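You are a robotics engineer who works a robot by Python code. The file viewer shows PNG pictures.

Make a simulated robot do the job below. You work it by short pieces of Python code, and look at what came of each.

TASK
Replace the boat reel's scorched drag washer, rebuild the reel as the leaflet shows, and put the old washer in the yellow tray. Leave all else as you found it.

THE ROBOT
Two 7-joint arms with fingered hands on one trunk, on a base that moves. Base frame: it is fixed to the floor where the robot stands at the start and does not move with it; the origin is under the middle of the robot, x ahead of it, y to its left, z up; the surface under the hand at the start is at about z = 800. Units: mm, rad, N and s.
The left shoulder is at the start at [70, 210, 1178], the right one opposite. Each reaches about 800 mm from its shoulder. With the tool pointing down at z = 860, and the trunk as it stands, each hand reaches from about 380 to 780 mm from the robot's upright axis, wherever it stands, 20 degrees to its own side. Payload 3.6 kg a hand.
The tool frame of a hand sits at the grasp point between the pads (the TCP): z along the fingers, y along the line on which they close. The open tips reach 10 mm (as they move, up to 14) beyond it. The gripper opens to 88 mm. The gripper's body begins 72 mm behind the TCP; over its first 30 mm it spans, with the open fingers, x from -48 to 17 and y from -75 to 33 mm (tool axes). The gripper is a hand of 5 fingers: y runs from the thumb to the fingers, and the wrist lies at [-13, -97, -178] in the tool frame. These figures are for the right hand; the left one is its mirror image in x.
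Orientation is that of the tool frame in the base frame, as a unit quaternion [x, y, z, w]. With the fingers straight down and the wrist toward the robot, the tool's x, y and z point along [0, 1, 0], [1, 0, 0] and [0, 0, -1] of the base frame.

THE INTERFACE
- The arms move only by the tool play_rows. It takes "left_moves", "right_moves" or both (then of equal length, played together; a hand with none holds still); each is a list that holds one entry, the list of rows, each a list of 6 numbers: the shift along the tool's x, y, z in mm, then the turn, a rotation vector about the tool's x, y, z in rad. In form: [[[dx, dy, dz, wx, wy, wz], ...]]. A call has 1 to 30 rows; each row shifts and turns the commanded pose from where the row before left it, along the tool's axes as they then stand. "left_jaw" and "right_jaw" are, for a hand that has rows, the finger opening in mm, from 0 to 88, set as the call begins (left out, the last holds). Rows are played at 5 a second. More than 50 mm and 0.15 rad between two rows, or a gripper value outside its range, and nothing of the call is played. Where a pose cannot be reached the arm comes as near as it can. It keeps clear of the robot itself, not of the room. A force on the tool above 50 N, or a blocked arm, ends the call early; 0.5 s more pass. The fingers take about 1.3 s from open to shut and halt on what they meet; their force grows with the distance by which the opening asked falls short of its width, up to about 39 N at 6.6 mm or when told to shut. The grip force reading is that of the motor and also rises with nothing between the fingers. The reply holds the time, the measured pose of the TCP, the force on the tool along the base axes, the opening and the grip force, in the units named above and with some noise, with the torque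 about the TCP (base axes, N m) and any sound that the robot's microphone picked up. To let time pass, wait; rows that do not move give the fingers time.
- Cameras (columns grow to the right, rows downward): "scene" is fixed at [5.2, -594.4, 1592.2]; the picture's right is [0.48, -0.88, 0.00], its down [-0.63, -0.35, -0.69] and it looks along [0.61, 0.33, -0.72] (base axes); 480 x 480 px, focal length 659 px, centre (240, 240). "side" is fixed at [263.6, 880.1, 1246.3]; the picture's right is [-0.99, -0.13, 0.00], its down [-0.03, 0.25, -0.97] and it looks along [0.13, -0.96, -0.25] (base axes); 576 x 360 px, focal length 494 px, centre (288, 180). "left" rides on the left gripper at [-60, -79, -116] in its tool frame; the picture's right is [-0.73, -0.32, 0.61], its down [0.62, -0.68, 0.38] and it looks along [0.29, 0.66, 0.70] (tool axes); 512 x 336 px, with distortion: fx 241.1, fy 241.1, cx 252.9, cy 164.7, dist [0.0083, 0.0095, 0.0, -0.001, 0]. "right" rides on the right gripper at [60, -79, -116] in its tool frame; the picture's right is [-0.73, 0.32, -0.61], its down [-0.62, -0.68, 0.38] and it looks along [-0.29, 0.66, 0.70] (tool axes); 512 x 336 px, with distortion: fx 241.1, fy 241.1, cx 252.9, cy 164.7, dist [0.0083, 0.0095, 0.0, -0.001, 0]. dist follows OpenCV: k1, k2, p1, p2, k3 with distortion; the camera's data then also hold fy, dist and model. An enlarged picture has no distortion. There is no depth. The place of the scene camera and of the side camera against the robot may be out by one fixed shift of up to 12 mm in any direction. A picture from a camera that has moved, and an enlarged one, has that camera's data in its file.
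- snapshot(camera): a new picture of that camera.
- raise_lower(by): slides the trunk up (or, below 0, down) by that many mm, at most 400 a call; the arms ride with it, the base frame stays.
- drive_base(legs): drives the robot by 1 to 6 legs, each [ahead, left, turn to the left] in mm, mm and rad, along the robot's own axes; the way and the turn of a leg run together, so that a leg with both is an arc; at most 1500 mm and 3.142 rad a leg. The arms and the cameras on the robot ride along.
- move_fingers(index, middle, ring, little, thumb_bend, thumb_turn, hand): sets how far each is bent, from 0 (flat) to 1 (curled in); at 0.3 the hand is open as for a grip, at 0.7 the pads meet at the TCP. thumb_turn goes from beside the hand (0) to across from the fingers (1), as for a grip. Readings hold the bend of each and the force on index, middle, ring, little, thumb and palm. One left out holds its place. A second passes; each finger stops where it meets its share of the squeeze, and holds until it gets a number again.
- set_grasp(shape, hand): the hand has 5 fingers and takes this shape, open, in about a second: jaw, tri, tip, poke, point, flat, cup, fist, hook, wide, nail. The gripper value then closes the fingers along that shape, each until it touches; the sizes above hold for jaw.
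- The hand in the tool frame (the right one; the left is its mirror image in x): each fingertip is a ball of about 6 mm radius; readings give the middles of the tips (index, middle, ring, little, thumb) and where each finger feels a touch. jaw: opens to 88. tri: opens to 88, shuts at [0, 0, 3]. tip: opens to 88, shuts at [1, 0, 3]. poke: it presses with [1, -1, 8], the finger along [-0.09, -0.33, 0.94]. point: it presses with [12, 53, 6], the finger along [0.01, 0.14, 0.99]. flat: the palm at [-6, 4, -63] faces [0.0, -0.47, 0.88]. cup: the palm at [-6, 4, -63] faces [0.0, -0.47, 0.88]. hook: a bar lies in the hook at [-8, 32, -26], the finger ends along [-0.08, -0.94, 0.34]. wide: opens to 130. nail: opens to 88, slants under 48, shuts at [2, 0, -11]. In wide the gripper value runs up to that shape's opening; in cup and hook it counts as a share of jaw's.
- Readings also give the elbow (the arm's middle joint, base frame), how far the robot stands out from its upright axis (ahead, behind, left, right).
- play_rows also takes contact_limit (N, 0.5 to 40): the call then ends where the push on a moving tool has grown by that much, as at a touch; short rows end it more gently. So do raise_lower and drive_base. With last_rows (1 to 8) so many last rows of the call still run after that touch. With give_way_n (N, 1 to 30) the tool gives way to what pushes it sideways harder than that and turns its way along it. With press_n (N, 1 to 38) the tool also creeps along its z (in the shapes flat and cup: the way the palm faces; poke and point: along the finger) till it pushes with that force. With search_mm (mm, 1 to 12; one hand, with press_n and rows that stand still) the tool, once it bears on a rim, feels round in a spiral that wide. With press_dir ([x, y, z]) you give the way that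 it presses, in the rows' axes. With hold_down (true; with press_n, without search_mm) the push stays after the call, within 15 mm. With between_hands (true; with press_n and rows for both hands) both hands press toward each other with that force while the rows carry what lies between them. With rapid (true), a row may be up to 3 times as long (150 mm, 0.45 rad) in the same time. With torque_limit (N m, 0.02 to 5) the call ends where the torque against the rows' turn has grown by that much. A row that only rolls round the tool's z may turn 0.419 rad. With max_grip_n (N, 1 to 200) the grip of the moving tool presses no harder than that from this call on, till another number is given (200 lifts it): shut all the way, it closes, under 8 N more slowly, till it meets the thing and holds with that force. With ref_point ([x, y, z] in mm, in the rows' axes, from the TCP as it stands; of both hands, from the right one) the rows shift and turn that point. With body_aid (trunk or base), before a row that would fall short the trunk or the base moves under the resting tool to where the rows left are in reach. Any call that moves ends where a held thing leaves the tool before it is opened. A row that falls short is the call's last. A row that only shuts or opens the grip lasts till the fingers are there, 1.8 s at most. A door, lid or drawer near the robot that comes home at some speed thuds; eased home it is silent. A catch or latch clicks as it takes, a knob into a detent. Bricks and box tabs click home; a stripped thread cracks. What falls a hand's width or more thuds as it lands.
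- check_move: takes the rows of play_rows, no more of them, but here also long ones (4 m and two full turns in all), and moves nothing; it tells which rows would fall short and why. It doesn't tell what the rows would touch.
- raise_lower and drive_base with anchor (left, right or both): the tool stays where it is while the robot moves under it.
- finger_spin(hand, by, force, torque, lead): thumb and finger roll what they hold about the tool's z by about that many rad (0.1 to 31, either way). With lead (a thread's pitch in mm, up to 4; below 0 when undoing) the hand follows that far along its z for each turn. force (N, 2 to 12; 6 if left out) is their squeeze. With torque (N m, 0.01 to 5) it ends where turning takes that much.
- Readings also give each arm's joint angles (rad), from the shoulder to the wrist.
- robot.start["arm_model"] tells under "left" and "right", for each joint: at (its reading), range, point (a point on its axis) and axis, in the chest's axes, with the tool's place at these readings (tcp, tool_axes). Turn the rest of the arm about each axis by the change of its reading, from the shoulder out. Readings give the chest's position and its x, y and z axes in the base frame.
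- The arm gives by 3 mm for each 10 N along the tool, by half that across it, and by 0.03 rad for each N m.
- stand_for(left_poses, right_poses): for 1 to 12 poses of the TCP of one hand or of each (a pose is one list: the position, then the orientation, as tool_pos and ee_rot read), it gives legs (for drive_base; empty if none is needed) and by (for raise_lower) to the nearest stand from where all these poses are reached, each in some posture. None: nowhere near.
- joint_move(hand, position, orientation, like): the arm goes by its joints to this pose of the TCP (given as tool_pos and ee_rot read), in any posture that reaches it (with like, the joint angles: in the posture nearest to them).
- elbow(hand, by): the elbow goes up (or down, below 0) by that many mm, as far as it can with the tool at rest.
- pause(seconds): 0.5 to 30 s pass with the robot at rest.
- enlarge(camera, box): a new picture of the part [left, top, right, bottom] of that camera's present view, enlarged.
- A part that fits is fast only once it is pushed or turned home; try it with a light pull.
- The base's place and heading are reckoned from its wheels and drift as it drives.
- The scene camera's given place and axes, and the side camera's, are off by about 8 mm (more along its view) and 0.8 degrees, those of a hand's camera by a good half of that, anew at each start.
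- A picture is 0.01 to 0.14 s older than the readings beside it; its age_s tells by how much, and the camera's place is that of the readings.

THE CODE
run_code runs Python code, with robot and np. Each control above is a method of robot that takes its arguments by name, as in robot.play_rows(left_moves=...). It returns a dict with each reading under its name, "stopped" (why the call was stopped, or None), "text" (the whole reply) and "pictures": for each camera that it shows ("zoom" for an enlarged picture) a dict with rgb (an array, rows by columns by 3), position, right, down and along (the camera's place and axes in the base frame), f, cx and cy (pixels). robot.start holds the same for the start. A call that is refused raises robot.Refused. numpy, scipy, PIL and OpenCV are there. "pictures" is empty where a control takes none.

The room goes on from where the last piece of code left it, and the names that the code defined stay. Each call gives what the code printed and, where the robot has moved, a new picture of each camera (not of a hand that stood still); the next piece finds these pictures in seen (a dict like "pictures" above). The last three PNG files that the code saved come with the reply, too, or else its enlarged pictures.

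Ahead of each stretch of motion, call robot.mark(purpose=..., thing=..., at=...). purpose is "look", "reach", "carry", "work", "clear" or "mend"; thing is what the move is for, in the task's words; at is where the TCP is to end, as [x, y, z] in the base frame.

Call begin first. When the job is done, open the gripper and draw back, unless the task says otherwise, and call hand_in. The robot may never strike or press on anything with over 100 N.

Request:
begin()

```text
The code runs in /workdir/runs/start0.
time_s: 0.0
left_tool_pos: [568.7, -12.0, 1123.4]
left_ee_rot: [0.707, 0.708, 0.0, -0.001]
left_contact_force: [0.4, -0.3, 0.5]
left_moment: [-0.02, -0.01, 0.0]
left_opening: 87.6
left_grip_force: 0.0
left_shape: jaw
left_bend: [0.3, 0.3, 0.3, 0.3, 0.3, 0.97]
left_finger forces: [0.1, 0.0, 0.0, 0.0, 0.0, 0.1]
left_fingertips: [[-5.3, 49.1, 2.3], [8.5, 50.1, 3.2], [23.7, 49.7, 0.2], [36.1, 47.4, -15.5], [-0.4, -49.6, 1.4]]
left_joint angles: [1.932, 0.288, -1.648, 1.557, 1.295, -1.412, 1.302]
left_elbow: [356.6, 267.8, 1282.9]
right_tool_pos: [440.7, -382.3, 1026.7]
right_ee_rot: [0.708, 0.707, 0.0, 0.0]
right_contact_force: [0.1, 0.1, -0.3]
right_moment: [0.0, -0.01, 0.0]
right_opening: 87.4
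right_grip_force: 0.1
right_shape: jaw
right_bend: [0.3, 0.3, 0.3, 0.3, 0.3, 0.97]
right_finger forces: [0.0, 0.0, 0.0, 0.0, 0.0, 0.0]
right_fingertips: [[4.9, 48.9, 1.8], [-9.4, 49.5, 2.8], [-23.8, 50.1, 0.0], [-35.9, 48.2, -15.6], [-0.5, -50.4, 1.2]]
right_joint angles: [-0.178, 2.56, -0.407, 2.178, 1.492, -0.051, 0.955]
right_elbow: [140.6, -388.0, 1419.1]
trunk travel left (down, up): [-714.0, 226.0]
robot x, y, heading: [2.2, 0.7, -0.004]
stands out: [633.0, 267.0, 329.0, 464.0]
chest position: [2.4, -1.5, 1178.2]
chest axes: [[1.0, 0.0, -0.0026], [0.0, 1.0, 0.0011], [0.0026, -0.0011, 1.0]]
at 0 s; pictures: scene, right, left, side
```

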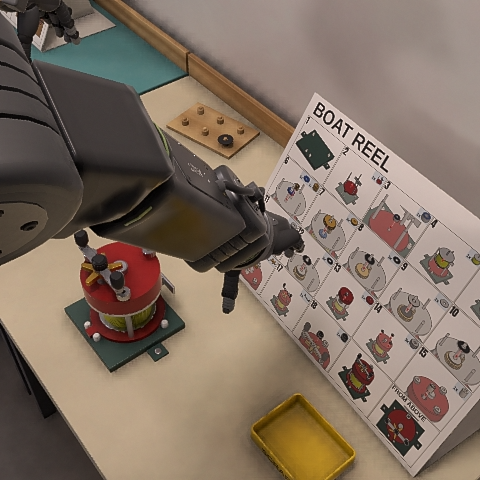

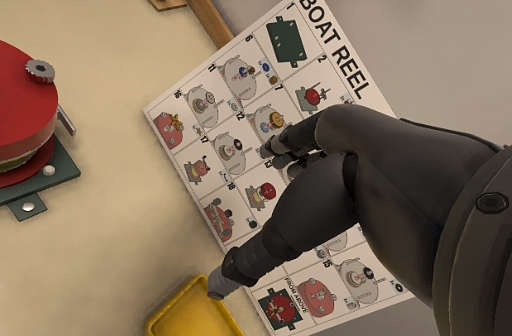

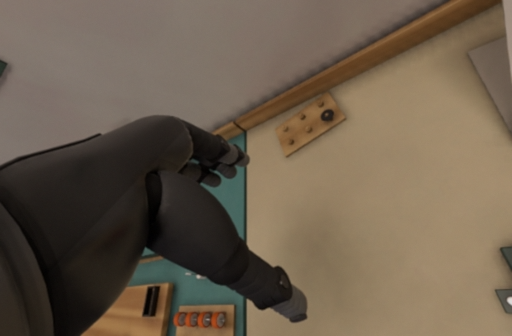

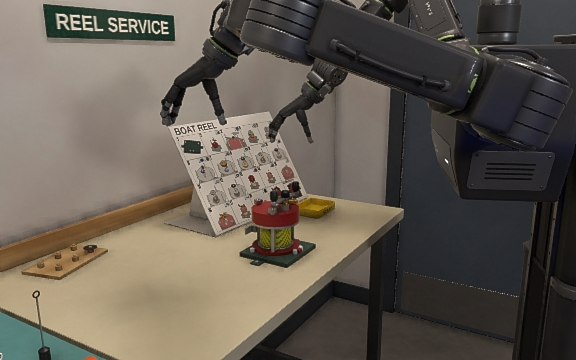

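```python
from PIL import Image
import os
print(os.getcwd())
print(robot.start.keys())
def save(p,name,scale=1):
    im=Image.fromarray(np.asarray(p['rgb']).astype(np.uint8))
    if scale!=1: im=im.resize((int(im.width*scale),int(im.height*scale)),Image.LANCZOS)
    im.save(name); return im.size
r=robot.enlarge(camera='scene',box=[240,90,480,480])
z=r['pictures']['zoom']; print({k:v for k,v in z.items() if k!='rgb'}, z['rgb'].shape)
save(z,'a.png')
r=robot.enlarge(camera='scene',box=[55,220,195,380]); z=r['pictures']['zoom']; print(z['rgb'].shape)
save(z,'b.png')
r=robot.enlarge(camera='side',box=[160,100,340,280]); z=r['pictures']['zoom']; print(z['rgb'].shape)
save(z,'c.png')
```

```text
/workdir/runs/start0
dict_keys(['stopped', 'text', 'time_s', 'left_tool_pos', 'left_ee_rot', 'left_contact_force', 'left_moment', 'left_opening', 'left_grip_force', 'left_shape', 'left_bend', 'left_finger forces', 'left_fingertips', 'left_joint angles', 'left_elbow', 'right_tool_pos', 'right_ee_rot', 'right_contact_force', 'right_moment', 'right_opening', 'right_grip_force', 'right_shape', 'right_bend', 'right_finger forces', 'right_fingertips', 'right_joint angles', 'right_elbow', 'trunk travel left (down, up)', 'robot x, y, heading', 'stands out', 'chest position', 'chest axes', 'pictures', 'arm_model'])
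{'position': array([   5.2, -594.4, 1592.2]), 'right': array([ 0.4832, -0.8755,  0.    ]), 'down': array([-0.6319, -0.3487, -0.6922]), 'along': array([ 0.606 ,  0.3345, -0.7217]), 'f': 811.6, 'cx': 184.6, 'cy': 184.6, 'age_s': 0.039} (480, 480, 3)
(480, 480, 3)
(360, 576, 3)
at 0 s; pictures: a.png, b.png, c.png
```

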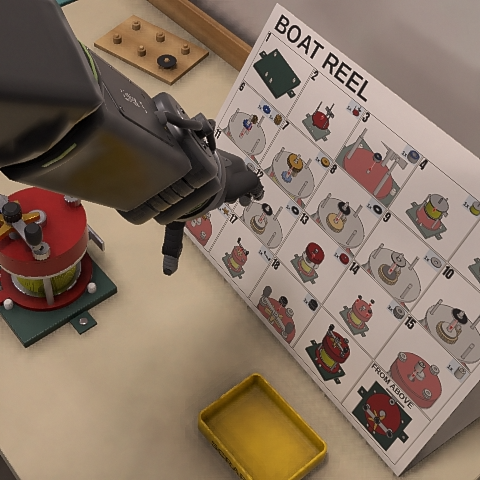

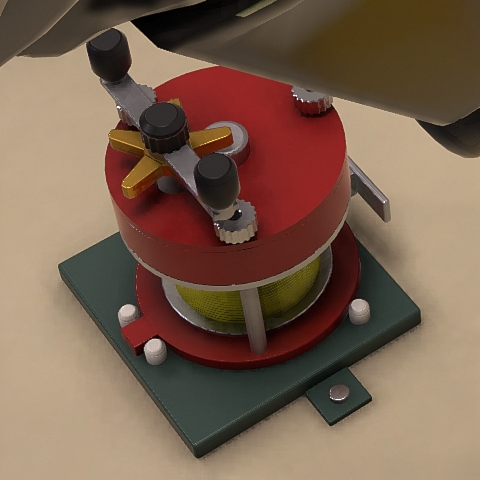

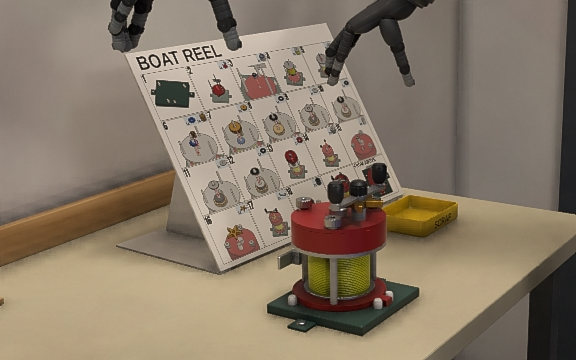

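```python
def Z(cam,box,name=None,scale=1):
    r=robot.enlarge(camera=cam,box=[int(b) for b in box]); z=r['pictures']['zoom']
    if name: save(z,name,scale)
    return z
def mosaic(ims,cols,name,scale=1):
    ims=[np.asarray(i['rgb'] if isinstance(i,dict) else i).astype(np.uint8) for i in ims]
    h=max(i.shape[0] for i in ims); w=max(i.shape[1] for i in ims)
    rows=(len(ims)+cols-1)//cols
    M=np.zeros((rows*h,cols*w,3),np.uint8)
    for k,i in enumerate(ims):
        M[(k//cols)*h:(k//cols)*h+i.shape[0],(k%cols)*w:(k%cols)*w+i.shape[1]]=i
    im=Image.fromarray(M)
    if scale!=1: im=im.resize((int(im.width*scale),int(im.height*scale)),Image.LANCZOS)
    im.save(name)
def sq(c,r=40): return [c[0]-r,c[1]-r,c[0]+r,c[1]+r]
mosaic([Z('scene',sq(c)) for c in [(318,150),(352,187),(393,218),(438,258)]],2,'a.png')
mosaic([Z('scene',sq(c)) for c in [(297,195),(330,228),(369,268),(412,308)]],2,'b.png')
mosaic([Z('scene',sq(c)) for c in [(440,350),(305,265),(342,300),(382,345)]],2,'c.png')
```

```text
at 0 s; pictures: a.png, b.png, c.png
```

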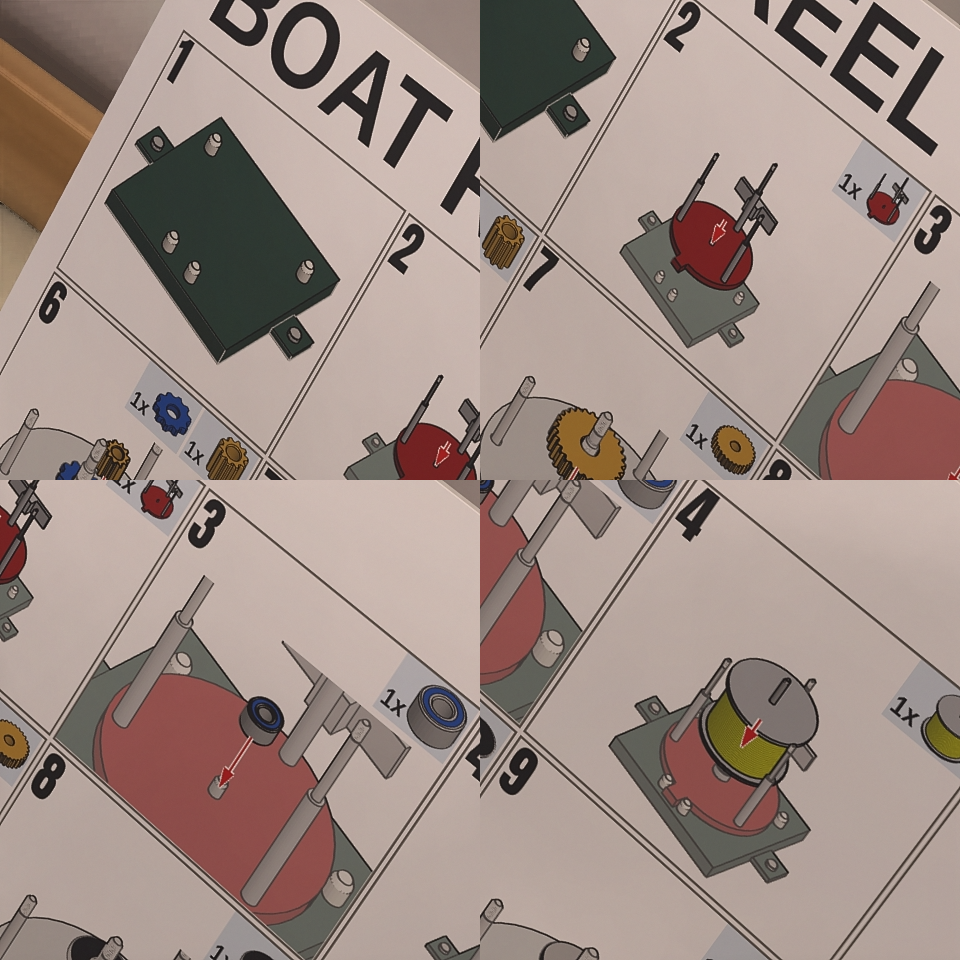

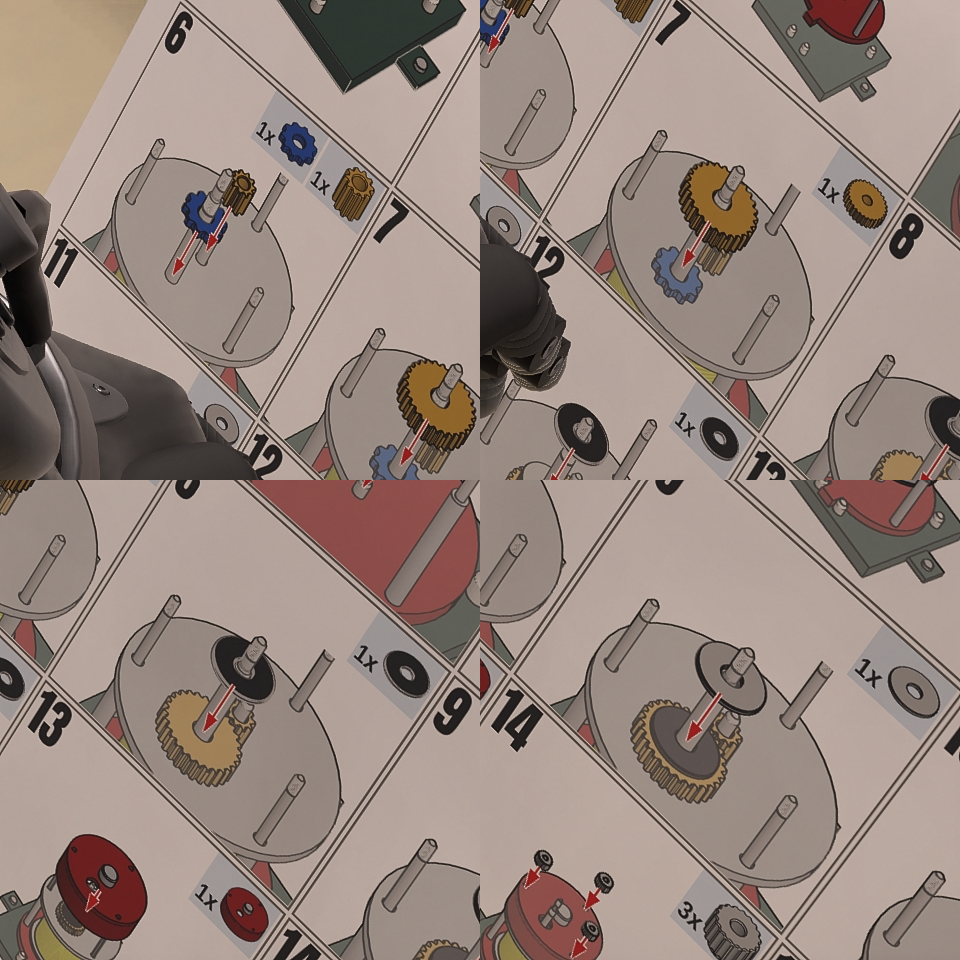

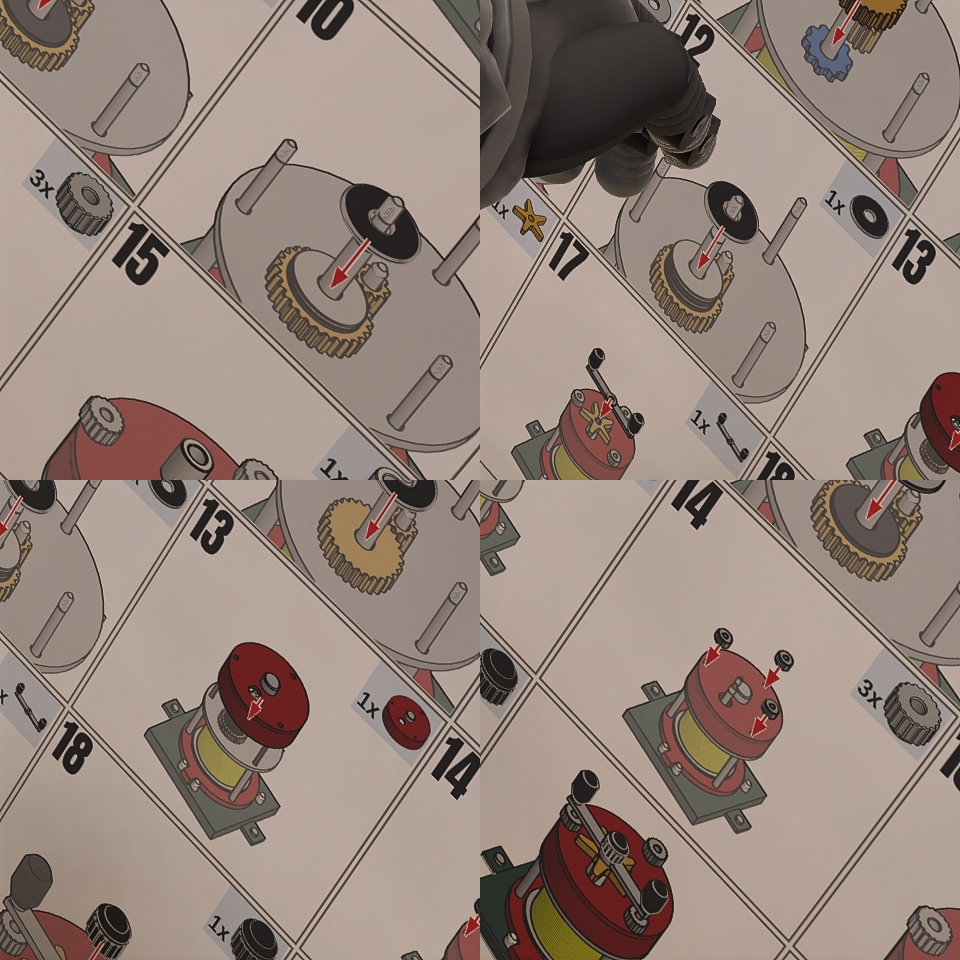

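```python
mosaic([Z('scene',sq(c)) for c in [(430,395),(402,425),(357,380),(315,345)]],2,'a.png')
mosaic([Z('right',sq(c,28)) for c in [(203,106),(172,128),(200,168),(220,215)]],2,'b.png')
mosaic([Z('scene',sq((212,130),50)),Z('scene',sq((226,140),20)),Z('left',sq((311,124),40)),Z('side',sq((66,260),48))],2,'c.png')
```

```text
at 0 s; pictures: a.png, b.png, c.png
```

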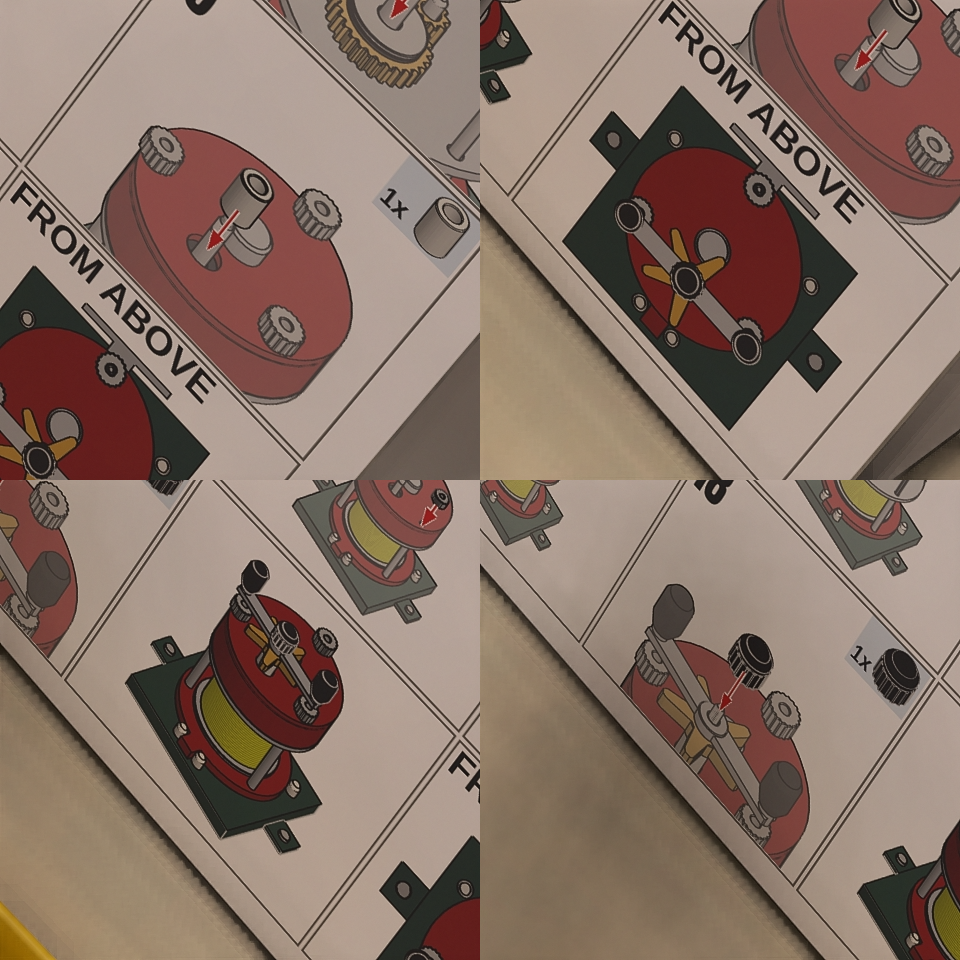

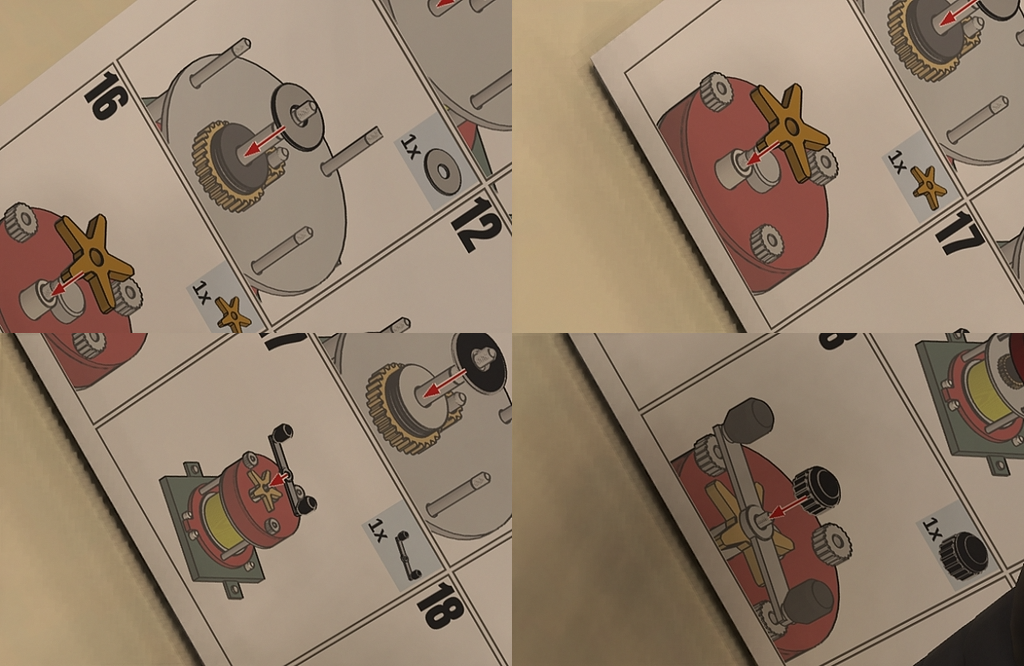

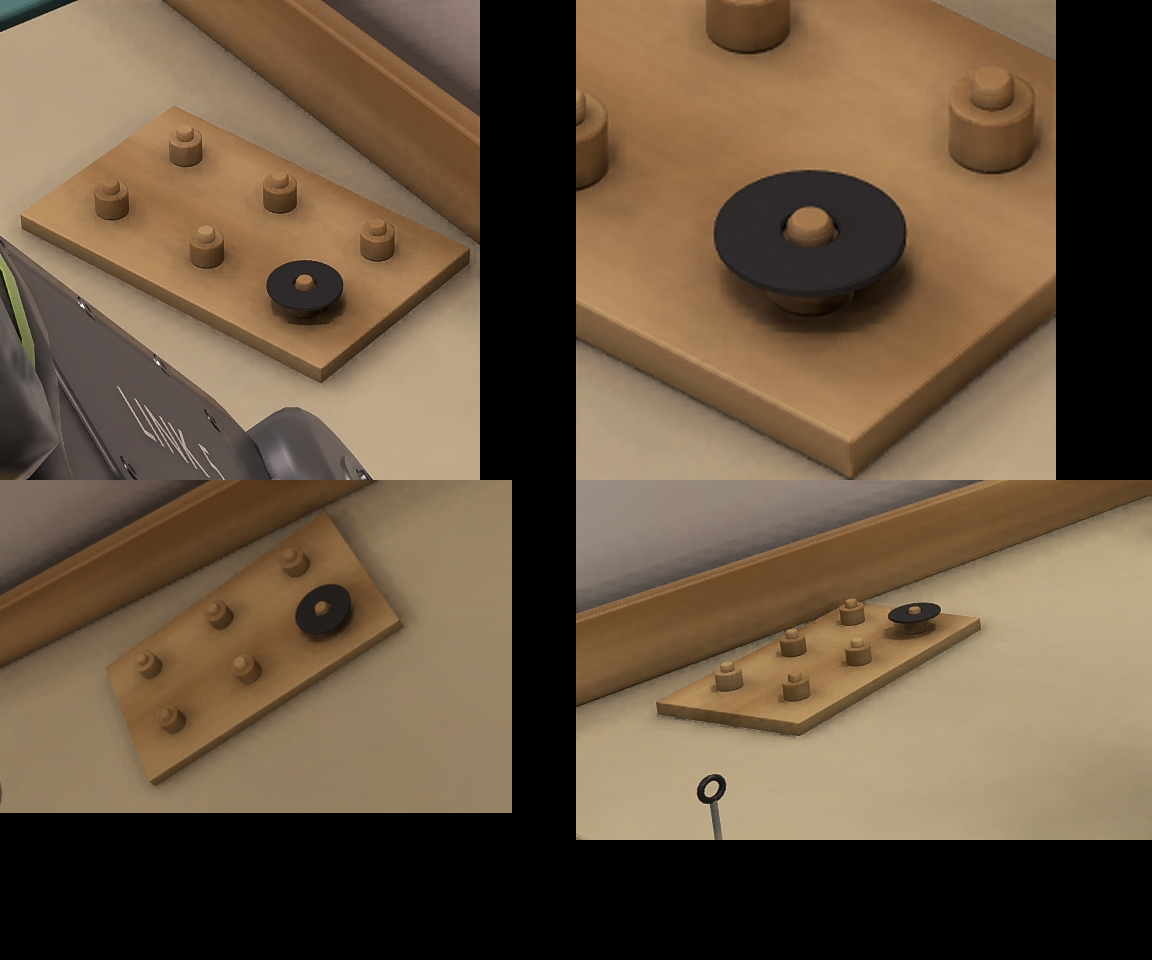

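```python
S0=Z('scene',[65,222,145,302],'a.png',2)
D0=Z('side',[228,178,324,238],'b.png',2)
R0=Z('right',[0,30,110,230],'c.png',2)
for z in (S0,D0,R0): print({k:v for k,v in z.items() if k!='rgb'}, z['rgb'].shape)
print(robot.start['arm_model'])
```

```text
{'position': array([   5.2, -594.4, 1592.2]), 'right': array([ 0.4832, -0.8755,  0.    ]), 'down': array([-0.6319, -0.3487, -0.6922]), 'along': array([ 0.606 ,  0.3345, -0.7217]), 'f': 3956.4, 'cx': 1050.0, 'cy': 108.0, 'age_s': 0.039} (480, 480, 3)
{'position': array([ 263.6,  880.1, 1246.3]), 'right': array([-0.9911, -0.1333,  0.    ]), 'down': array([-0.0333,  0.2476, -0.9683]), 'along': array([ 0.1291, -0.9597, -0.2498]), 'f': 2967.3, 'cx': 360.0, 'cy': 12.0, 'age_s': 0.046} (360, 576, 3)
{'position': array([ 361.9, -323.4, 1141.1]), 'right': array([ 0.3226, -0.7268,  0.6064]), 'down': array([-0.6819, -0.6228, -0.3837]), 'along': array([ 0.6565, -0.2896, -0.6965]), 'f': 404.9, 'cx': 443.4, 'cy': 223.7, 'age_s': 0.049} (333, 512, 3)
{'left': {'at': [1.93156, 0.28746, -1.64811, 1.55614, 1.29503, -1.41284, 1.30219], 'range': [[-1.15192, 2.96706], [-0.40143, 2.56563], [-2.56563, 2.56563], [0.03491, 2.51327], [-2.86234, 2.86234], [-1.41372, 1.41372], [-3.00197, 3.00197]], 'point': [[66.9, 143.6, 0.2], [66.9, 211.6, 0.1], [149.4, 237.7, 31.4], [350.4, 270.8, 105.4], [404.7, 190.8, 118.5], [465.0, 2.3, 125.3], [498.3, 2.3, 81.5]], 'axis': [[0.0, -1.0, 0.0011], [-0.3555, 0.001, 0.9347], [-0.8964, -0.2838, -0.3406], [0.334, 0.073, -0.9398], [-0.3046, 0.9518, -0.0343], [-0.7674, -0.2666, -0.5831], [-0.6051, 0.0003, 0.7962]], 'slides': [False, False, False, False, False, False, False], 'tcp': [562.7, -10.4, -52.1], 'tool_axes': [[-0.0009, 1.0, -0.0011], [1.0, 0.0009, 0.0041], [0.0041, -0.0011, -1.0]]}, 'right': {'at': [-0.1782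, 2.56005, -0.40596, 2.17747, 1.49278, -0.05131, 0.95504], 'range': [[-1.15192, 2.96706], [-0.40143, 2.56563], [-2.56563, 2.56563], [0.03491, 2.51327], [-2.86234, 2.86234], [-1.41372, 1.41372], [-3.00197, 3.00197]], 'point': [[66.9, -141.1, 0.5], [66.9, -209.0, 0.6], [80.3, -259.5, 76.3], [136.9, -386.9, 242.3], [213.4, -401.6, 183.4], [337.9, -393.5, 29.6], [371.2, -393.5, -14.1]], 'axis': [[0.0, -1.0, 0.0011], [-0.9846, 0.0002, 0.1747], [0.146, -0.5484, 0.8233], [0.477, 0.7681, 0.4271], [0.6289, 0.0412, -0.7764], [0.6493, -0.5772, 0.4953], [0.6061, -0.0008, -0.7954]], 'slides': [False, False, False, False, False, False, False], 'tcp': [435.7, -381.0, -147.7], 'tool_axes': [[0.0001, 1.0, -0.0009], [1.0, -0.0001, 0.0053], [0.0053, -0.0009, -1.0]]}}
at 0 s; pictures: a.png, b.png, c.png
```

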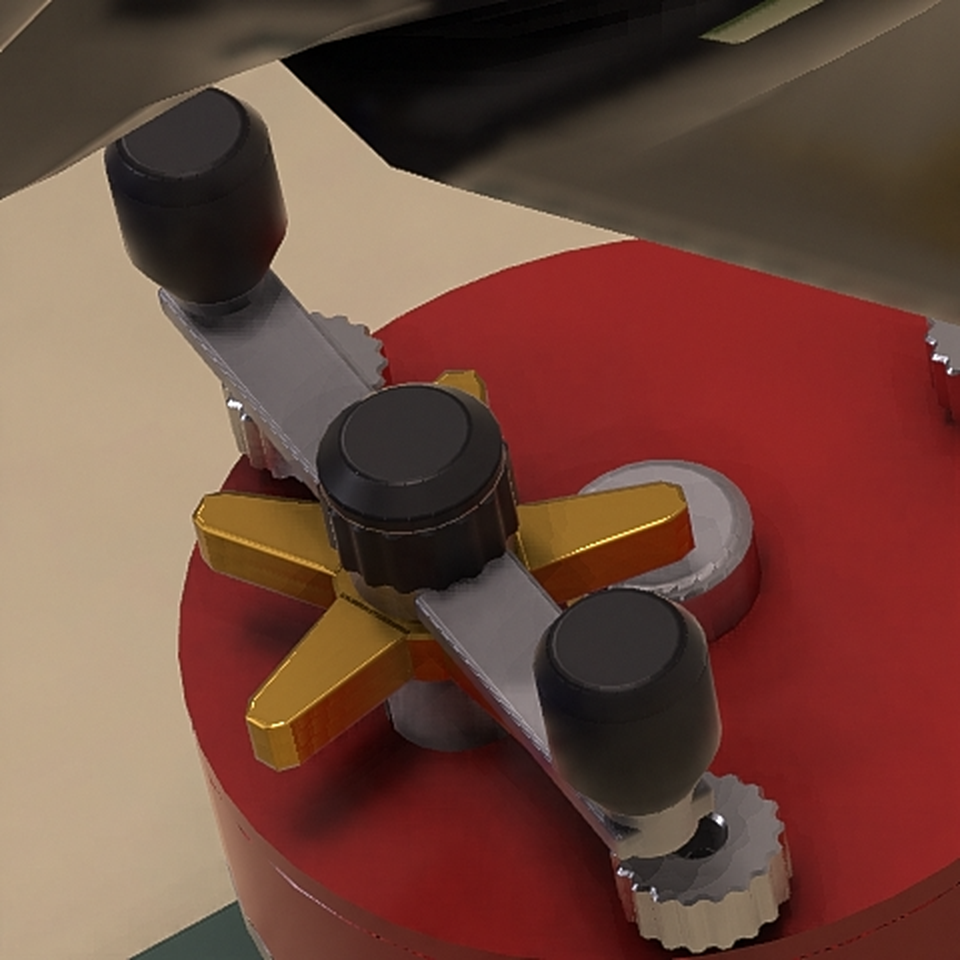

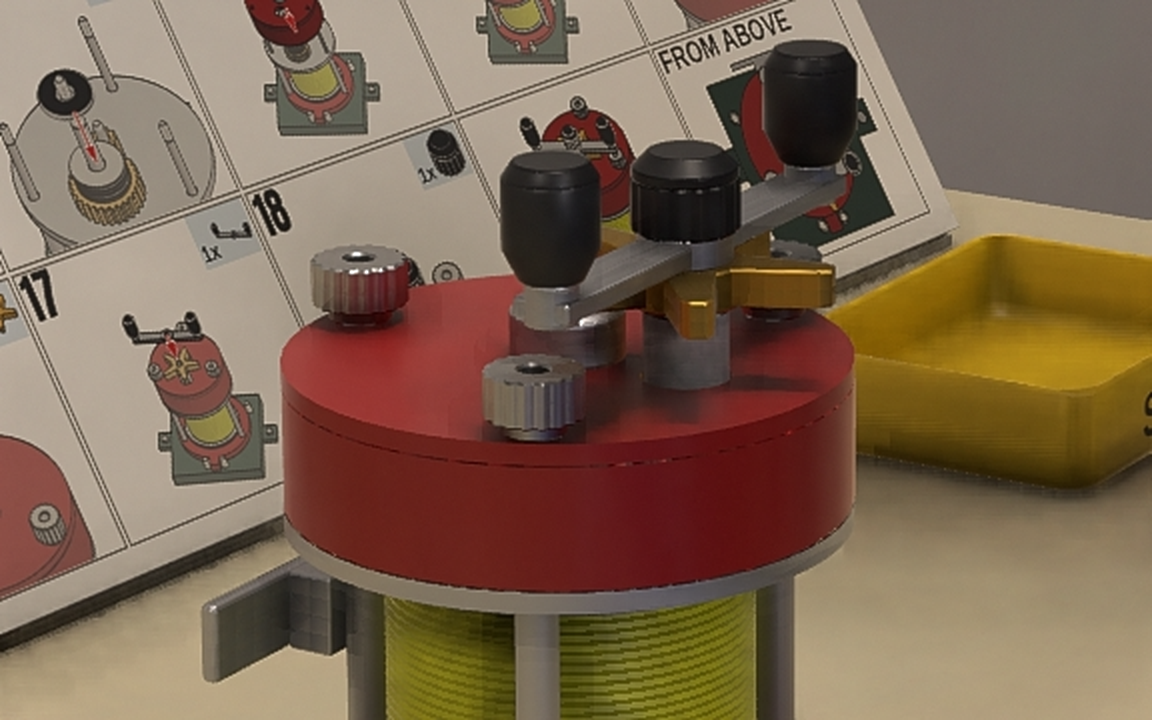

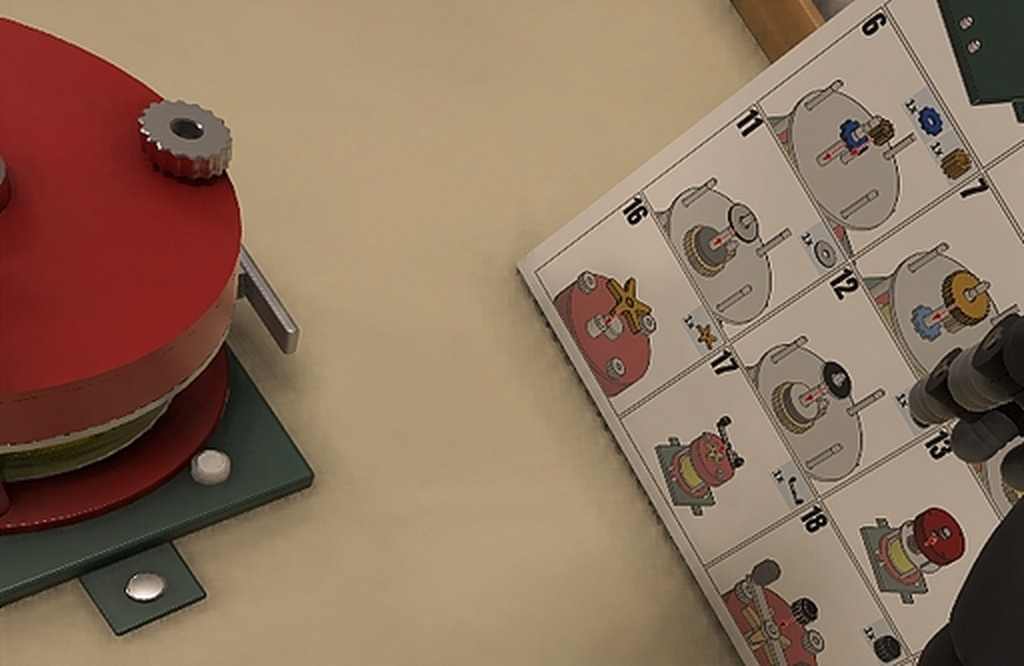

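```python
from scipy.spatial.transform import Rotation as Rot
from scipy.optimize import least_squares
np.set_printoptions(precision=2,suppress=True,linewidth=160)
def ray(z,u,v,s=1):
    u=u/s; v=v/s
    d=np.array(z['along'])+np.array(z['right'])*(u-z['cx'])/z['f']+np.array(z['down'])*(v-z['cy'])/z['f']
    return np.array(z['position'],float),d/np.linalg.norm(d)
def proj(z,P,s=1):
    d=np.asarray(P,float)-np.array(z['position'])
    w=d@np.array(z['along'])
    return np.stack([z['cx']+z['f']*(d@np.array(z['right']))/w, z['cy']+z['f']*(d@np.array(z['down']))/w],-1)*s
def tri(*rays):
    A=np.zeros((3,3));b=np.zeros(3)
    for o,d in rays:
        M=np.eye(3)-np.outer(d,d);A+=M;b+=M@o
    P=np.linalg.solve(A,b)
    return P,[round(float(np.linalg.norm(np.cross(P-o,d))),2) for o,d in rays]
def onz(r,zz):
    o,d=r; return o+d*(zz-o[2])/d[2]
print('cap',tri(ray(S0,408,436,2),ray(D0,685,149,2)))
print('knob near scene',tri(ray(S0,617,637,2),ray(D0,808,46,2)))
print('knob far scene',tri(ray(S0,183,130,2),ray(D0,549,159,2)))
print('nut right',tri(ray(S0,700,833,2),ray(D0,778,248,2)))
S1=Z('scene',[55,220,195,380])
print('nut far',tri(ray(S1,313,91),ray(D0,359,256,2),ray(R0,186,128,2)))
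print('nut far',tri(ray(D0,359,256,2),ray(R0,186,128,2)))
print('screw',tri(ray(S1,339,392),ray(R0,144,586,2)))
print('pin',tri(ray(S1,359,306),ray(R0,210,462,2)))
SP=Z('scene',sq((212,130),50)); LP=Z('left',sq((311,124),40)); DP=Z('side',sq((66,260),48))
pegs=[((305,281),(322,607-480),(914-576,609-480)),((378,224),(290,555-480),(851-576,601-480)),((206,231),(244,662-480),(857-576,641-480)),((280,177),(216,607-480),(792-576,632-480)),((111,185),(167,714-480),(795-576,675-480)),((185,131),(143,659-480),(727-576,665-480))]
for a,b,c in pegs: print(tri(ray(SP,*a),ray(LP,*b),ray(DP,*c)), tri(ray(SP,*a),ray(DP,*c)))
Z('side',[220,170,350,280],'a.png',2); Z('scene',[230,370,370,480],'b.png',2)
```

```text
cap (array([ 414.62, -156.68,  955.83]), [6.04, 6.04])
knob near scene (array([ 396.89, -199.03,  964.76]), [5.8, 5.8])
knob far scene (array([ 432.82, -113.89,  965.44]), [6.17, 6.17])
nut right (array([ 403.02, -198.49,  925.04]), [6.41, 6.41])
nut far (array([ 485.86, -195.45,  922.88]), [9.96, 9.03, 11.67])
nut far (array([ 486.83, -204.36,  919.16]), [7.81, 7.81])
screw (array([ 414.55, -249.9 ,  823.65]), [10.33, 10.33])
pin (array([ 446.07, -241.89,  848.83]), [9.77, 9.77])
(array([850.28, -98.97, 828.45]), [11.02, 6.37, 8.18]) (array([851.07, -94.04, 829.08]), [8.85, 8.85])
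(array([ 895.01, -106.04,  828.21]), [11.69, 6.47, 7.96]) (array([ 896.21, -101.62,  829.22]), [9.23, 9.23])
(array([858.16, -50.5 , 827.89]), [12.64, 8.22, 8.14]) (array([859.01, -44.35, 829.34]), [9.35, 9.35])
(array([903.26, -57.85, 827.77]), [12.7, 7.99, 8.05]) (array([904.12, -52.17, 829.35]), [9.48, 9.48])
(array([866.28,  -1.32, 827.42]), [12.84, 8.33, 7.7]) (array([866.79,   4.74, 829.44]), [9.28, 9.28])
(array([911.52,  -8.2 , 827.63]), [13.12, 8.29, 7.62]) (array([912.18,  -2.61, 829.83]), [9.53, 9.53])
at 0 s; pictures: a.png, b.png
```

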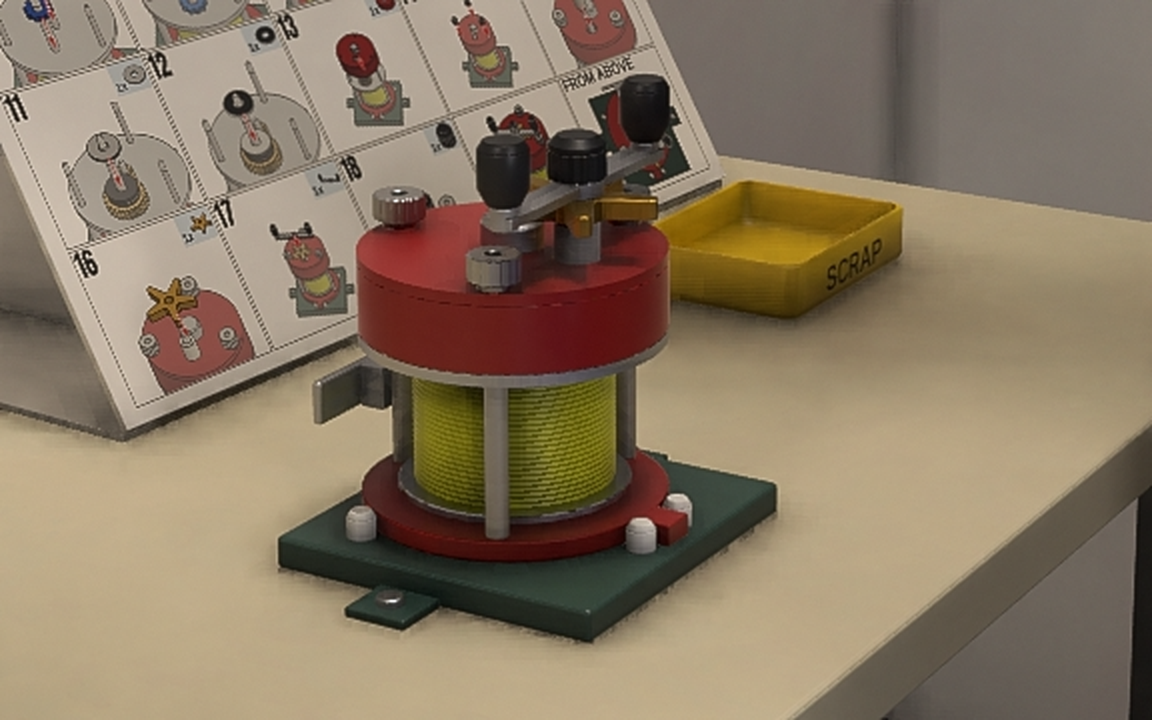

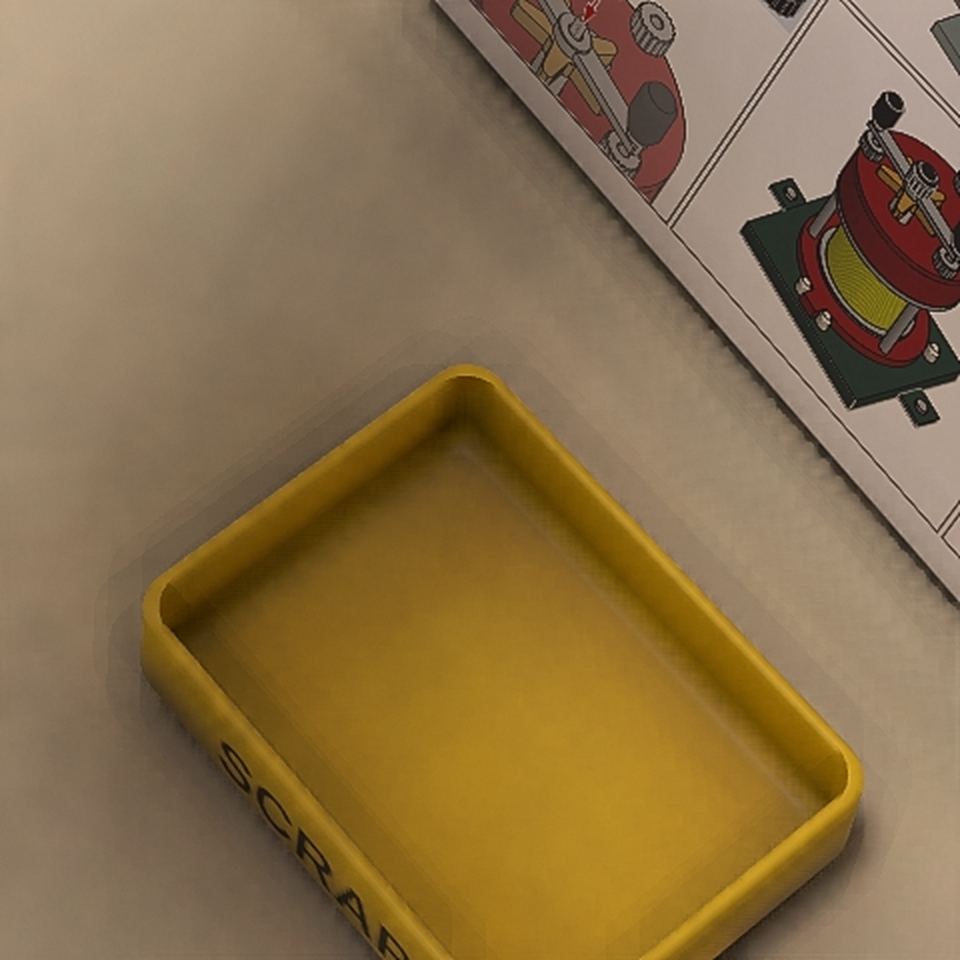

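```python
P0=robot.start['pictures']
for k,z in P0.items(): print(k,{a:b for a,b in z.items() if a!='rgb'})
st=robot.start
def tips(st,h):
    R=Rot.from_quat(st[h+'_ee_rot']); return np.array(st[h+'_tool_pos'])+R.apply(np.array(st[h+'_fingertips']))
import cv2
def draw(z,pts,s=1,col=(0,255,0),im=None,r=3):
    if im is None:
        im=np.ascontiguousarray(np.asarray(z['rgb']).astype(np.uint8))
        if s!=1: im=cv2.resize(im,None,fx=s,fy=s,interpolation=cv2.INTER_CUBIC)
    for p in np.atleast_2d(proj(z,pts,s)):
        if np.all(np.abs(p)<1e4): cv2.circle(im,(int(round(p[0]*16)),int(round(p[1]*16))),int(r*16),col,1,cv2.LINE_AA,4)
    return im
TR=tips(st,'right');TL=tips(st,'left')
A1=Z('scene',sq((228,300),40));A2=Z('scene',sq((60,40),40));A3=Z('side',[150,80,246,140]);A4=Z('side',[240,100,336,160])
mosaic([draw(a,np.vstack([TR,TL])) for a in (A1,A2,A3,A4)],2,'a.png')
A5=Z('right',[190,130,330,310]);A6=Z('left',[180,140,330,330])
mosaic([draw(A5,TR,2),draw(A6,TL,2)],1,'b.png')
save(P0['scene'],'c.png',2)
```

```text
scene {'position': array([   5.2, -594.4, 1592.2]), 'right': array([ 0.48, -0.88,  0.  ]), 'down': array([-0.63, -0.35, -0.69]), 'along': array([ 0.61,  0.33, -0.72]), 'f': 659.4, 'cx': 240.0, 'cy': 240.0, 'age_s': 0.039}
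right {'position': array([ 361.9, -323.4, 1141.1]), 'right': array([ 0.32, -0.73,  0.61]), 'down': array([-0.68, -0.62, -0.38]), 'along': array([ 0.66, -0.29, -0.7 ]), 'f': 241.1, 'cx': 252.9, 'cy': 164.7, 'fy': 241.1, 'dist': array([ 0.01,  0.01,  0.  , -0.  ,  0.  ]), 'model': 'radial', 'age_s': 0.049}
left {'position': array([ 490.2,  -73.3, 1239.2]), 'right': array([-0.32, -0.73, -0.61]), 'down': array([-0.68,  0.62, -0.38]), 'along': array([ 0.66,  0.29, -0.7 ]), 'f': 241.1, 'cx': 252.9, 'cy': 164.7, 'fy': 241.1, 'dist': array([ 0.01,  0.01,  0.  , -0.  ,  0.  ]), 'model': 'radial', 'age_s': 0.03}
side {'position': array([ 263.6,  880.1, 1246.3]), 'right': array([-0.99, -0.13,  0.  ]), 'down': array([-0.03,  0.25, -0.97]), 'along': array([ 0.13, -0.96, -0.25]), 'f': 494.5, 'cx': 288.0, 'cy': 180.0, 'age_s': 0.046}
at 0 s; pictures: a.png, b.png, c.png
```

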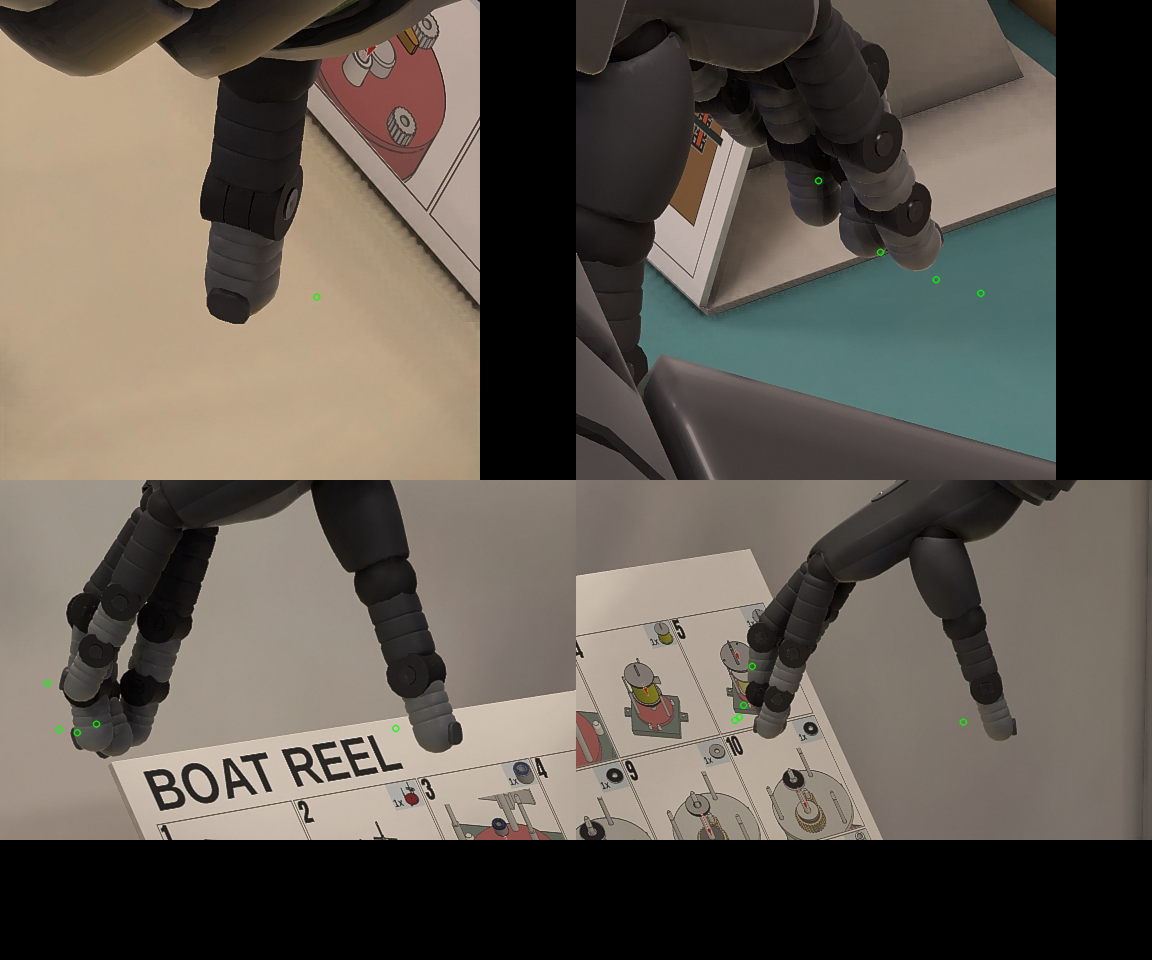

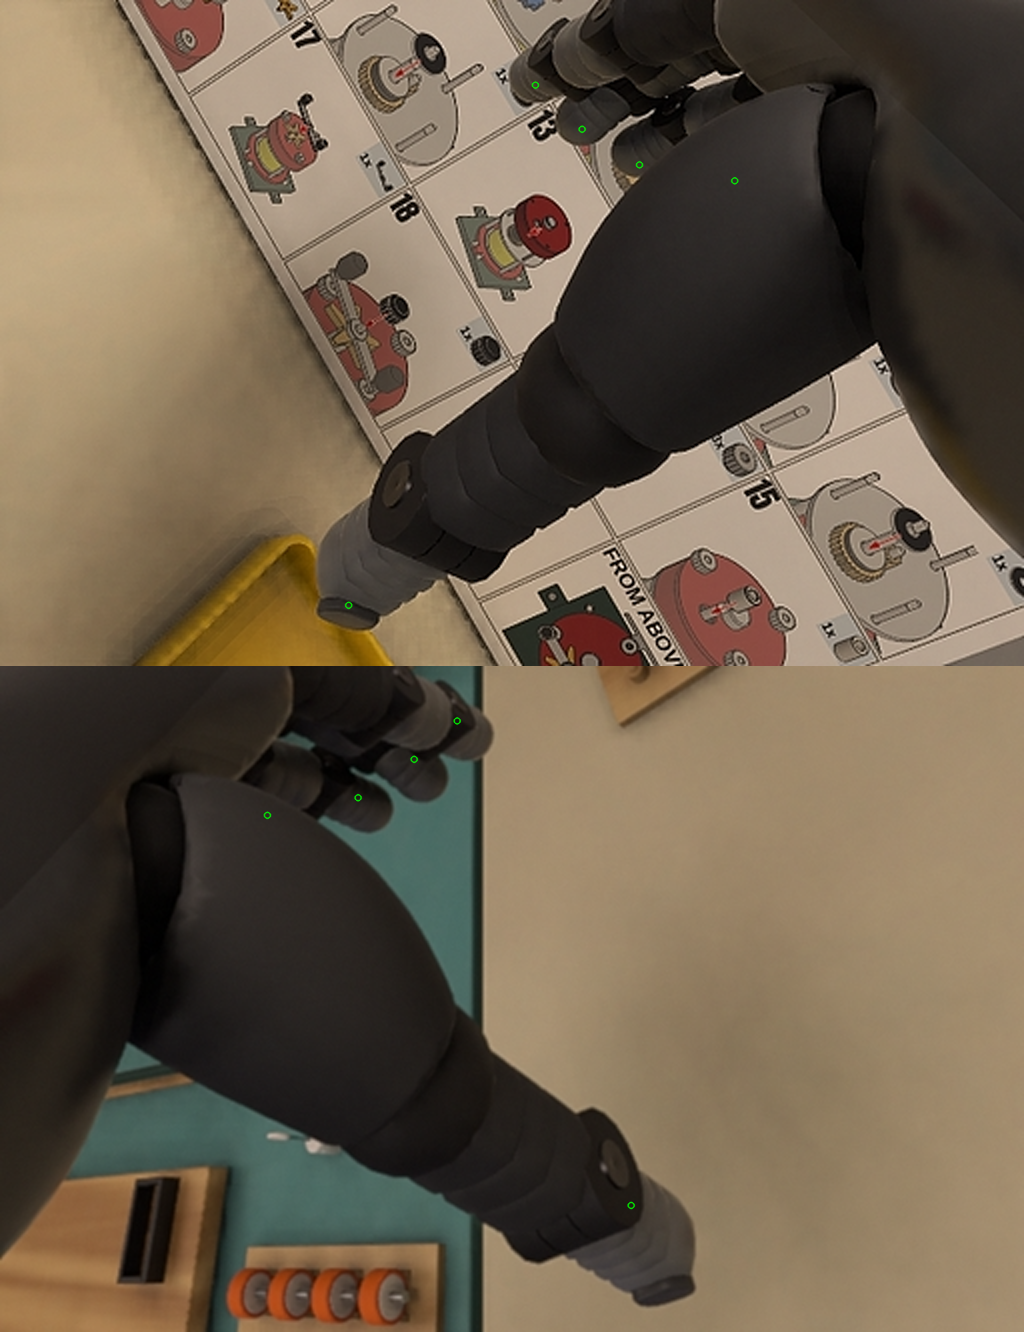

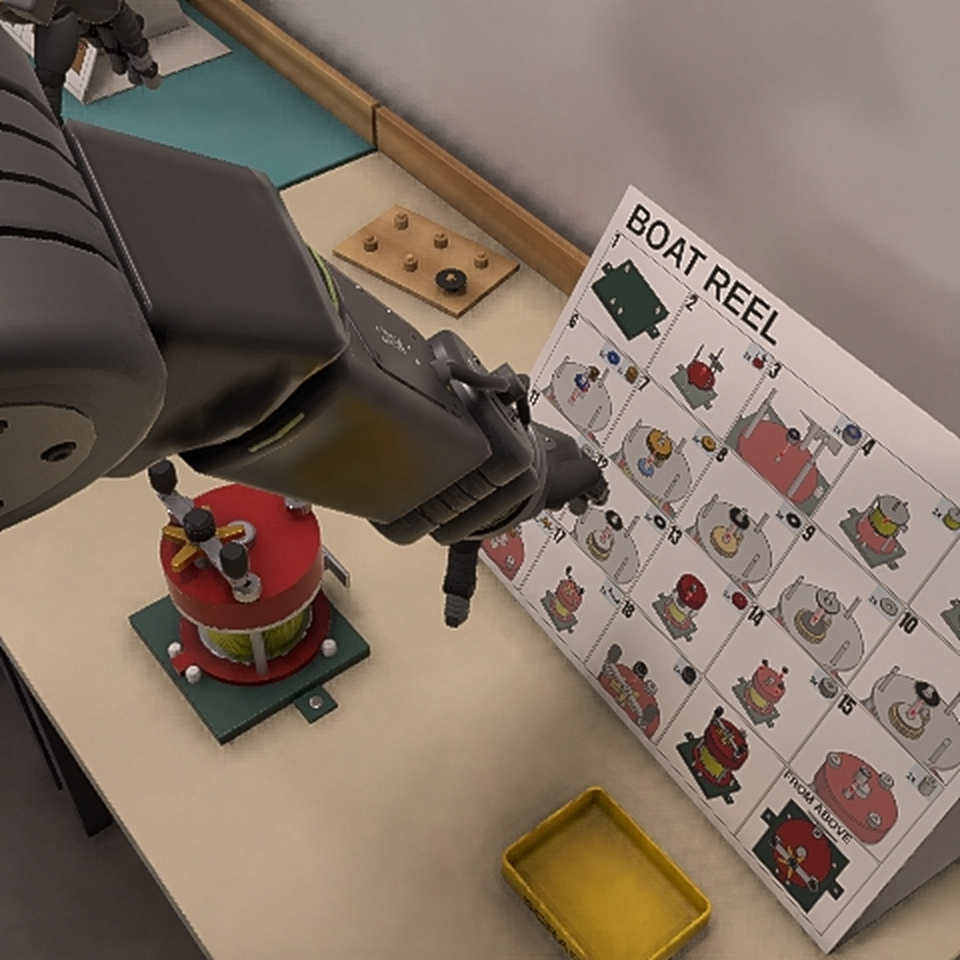

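```python
B=[Z('scene',sq((316,100),20)),Z('side',[158,115,206,145]),Z('right',[270,0,330,40]),
   Z('scene',sq((412,460),20)),Z('side',[280,183,328,213]),Z('right',[235,296,295,336]),
   Z('right',[120,90,180,130]),Z('side',[195,218,243,248]),Z('left',[452,230,512,330])]
mosaic(B,3,'a.png')
C=[Z('scene',[55,290,195,380]),Z('side',[230,225,326,285]),Z('right',[0,150,100,230])]
mosaic(C,2,'b.png',1.5)
```

```text
at 0 s; pictures: a.png, b.png
```

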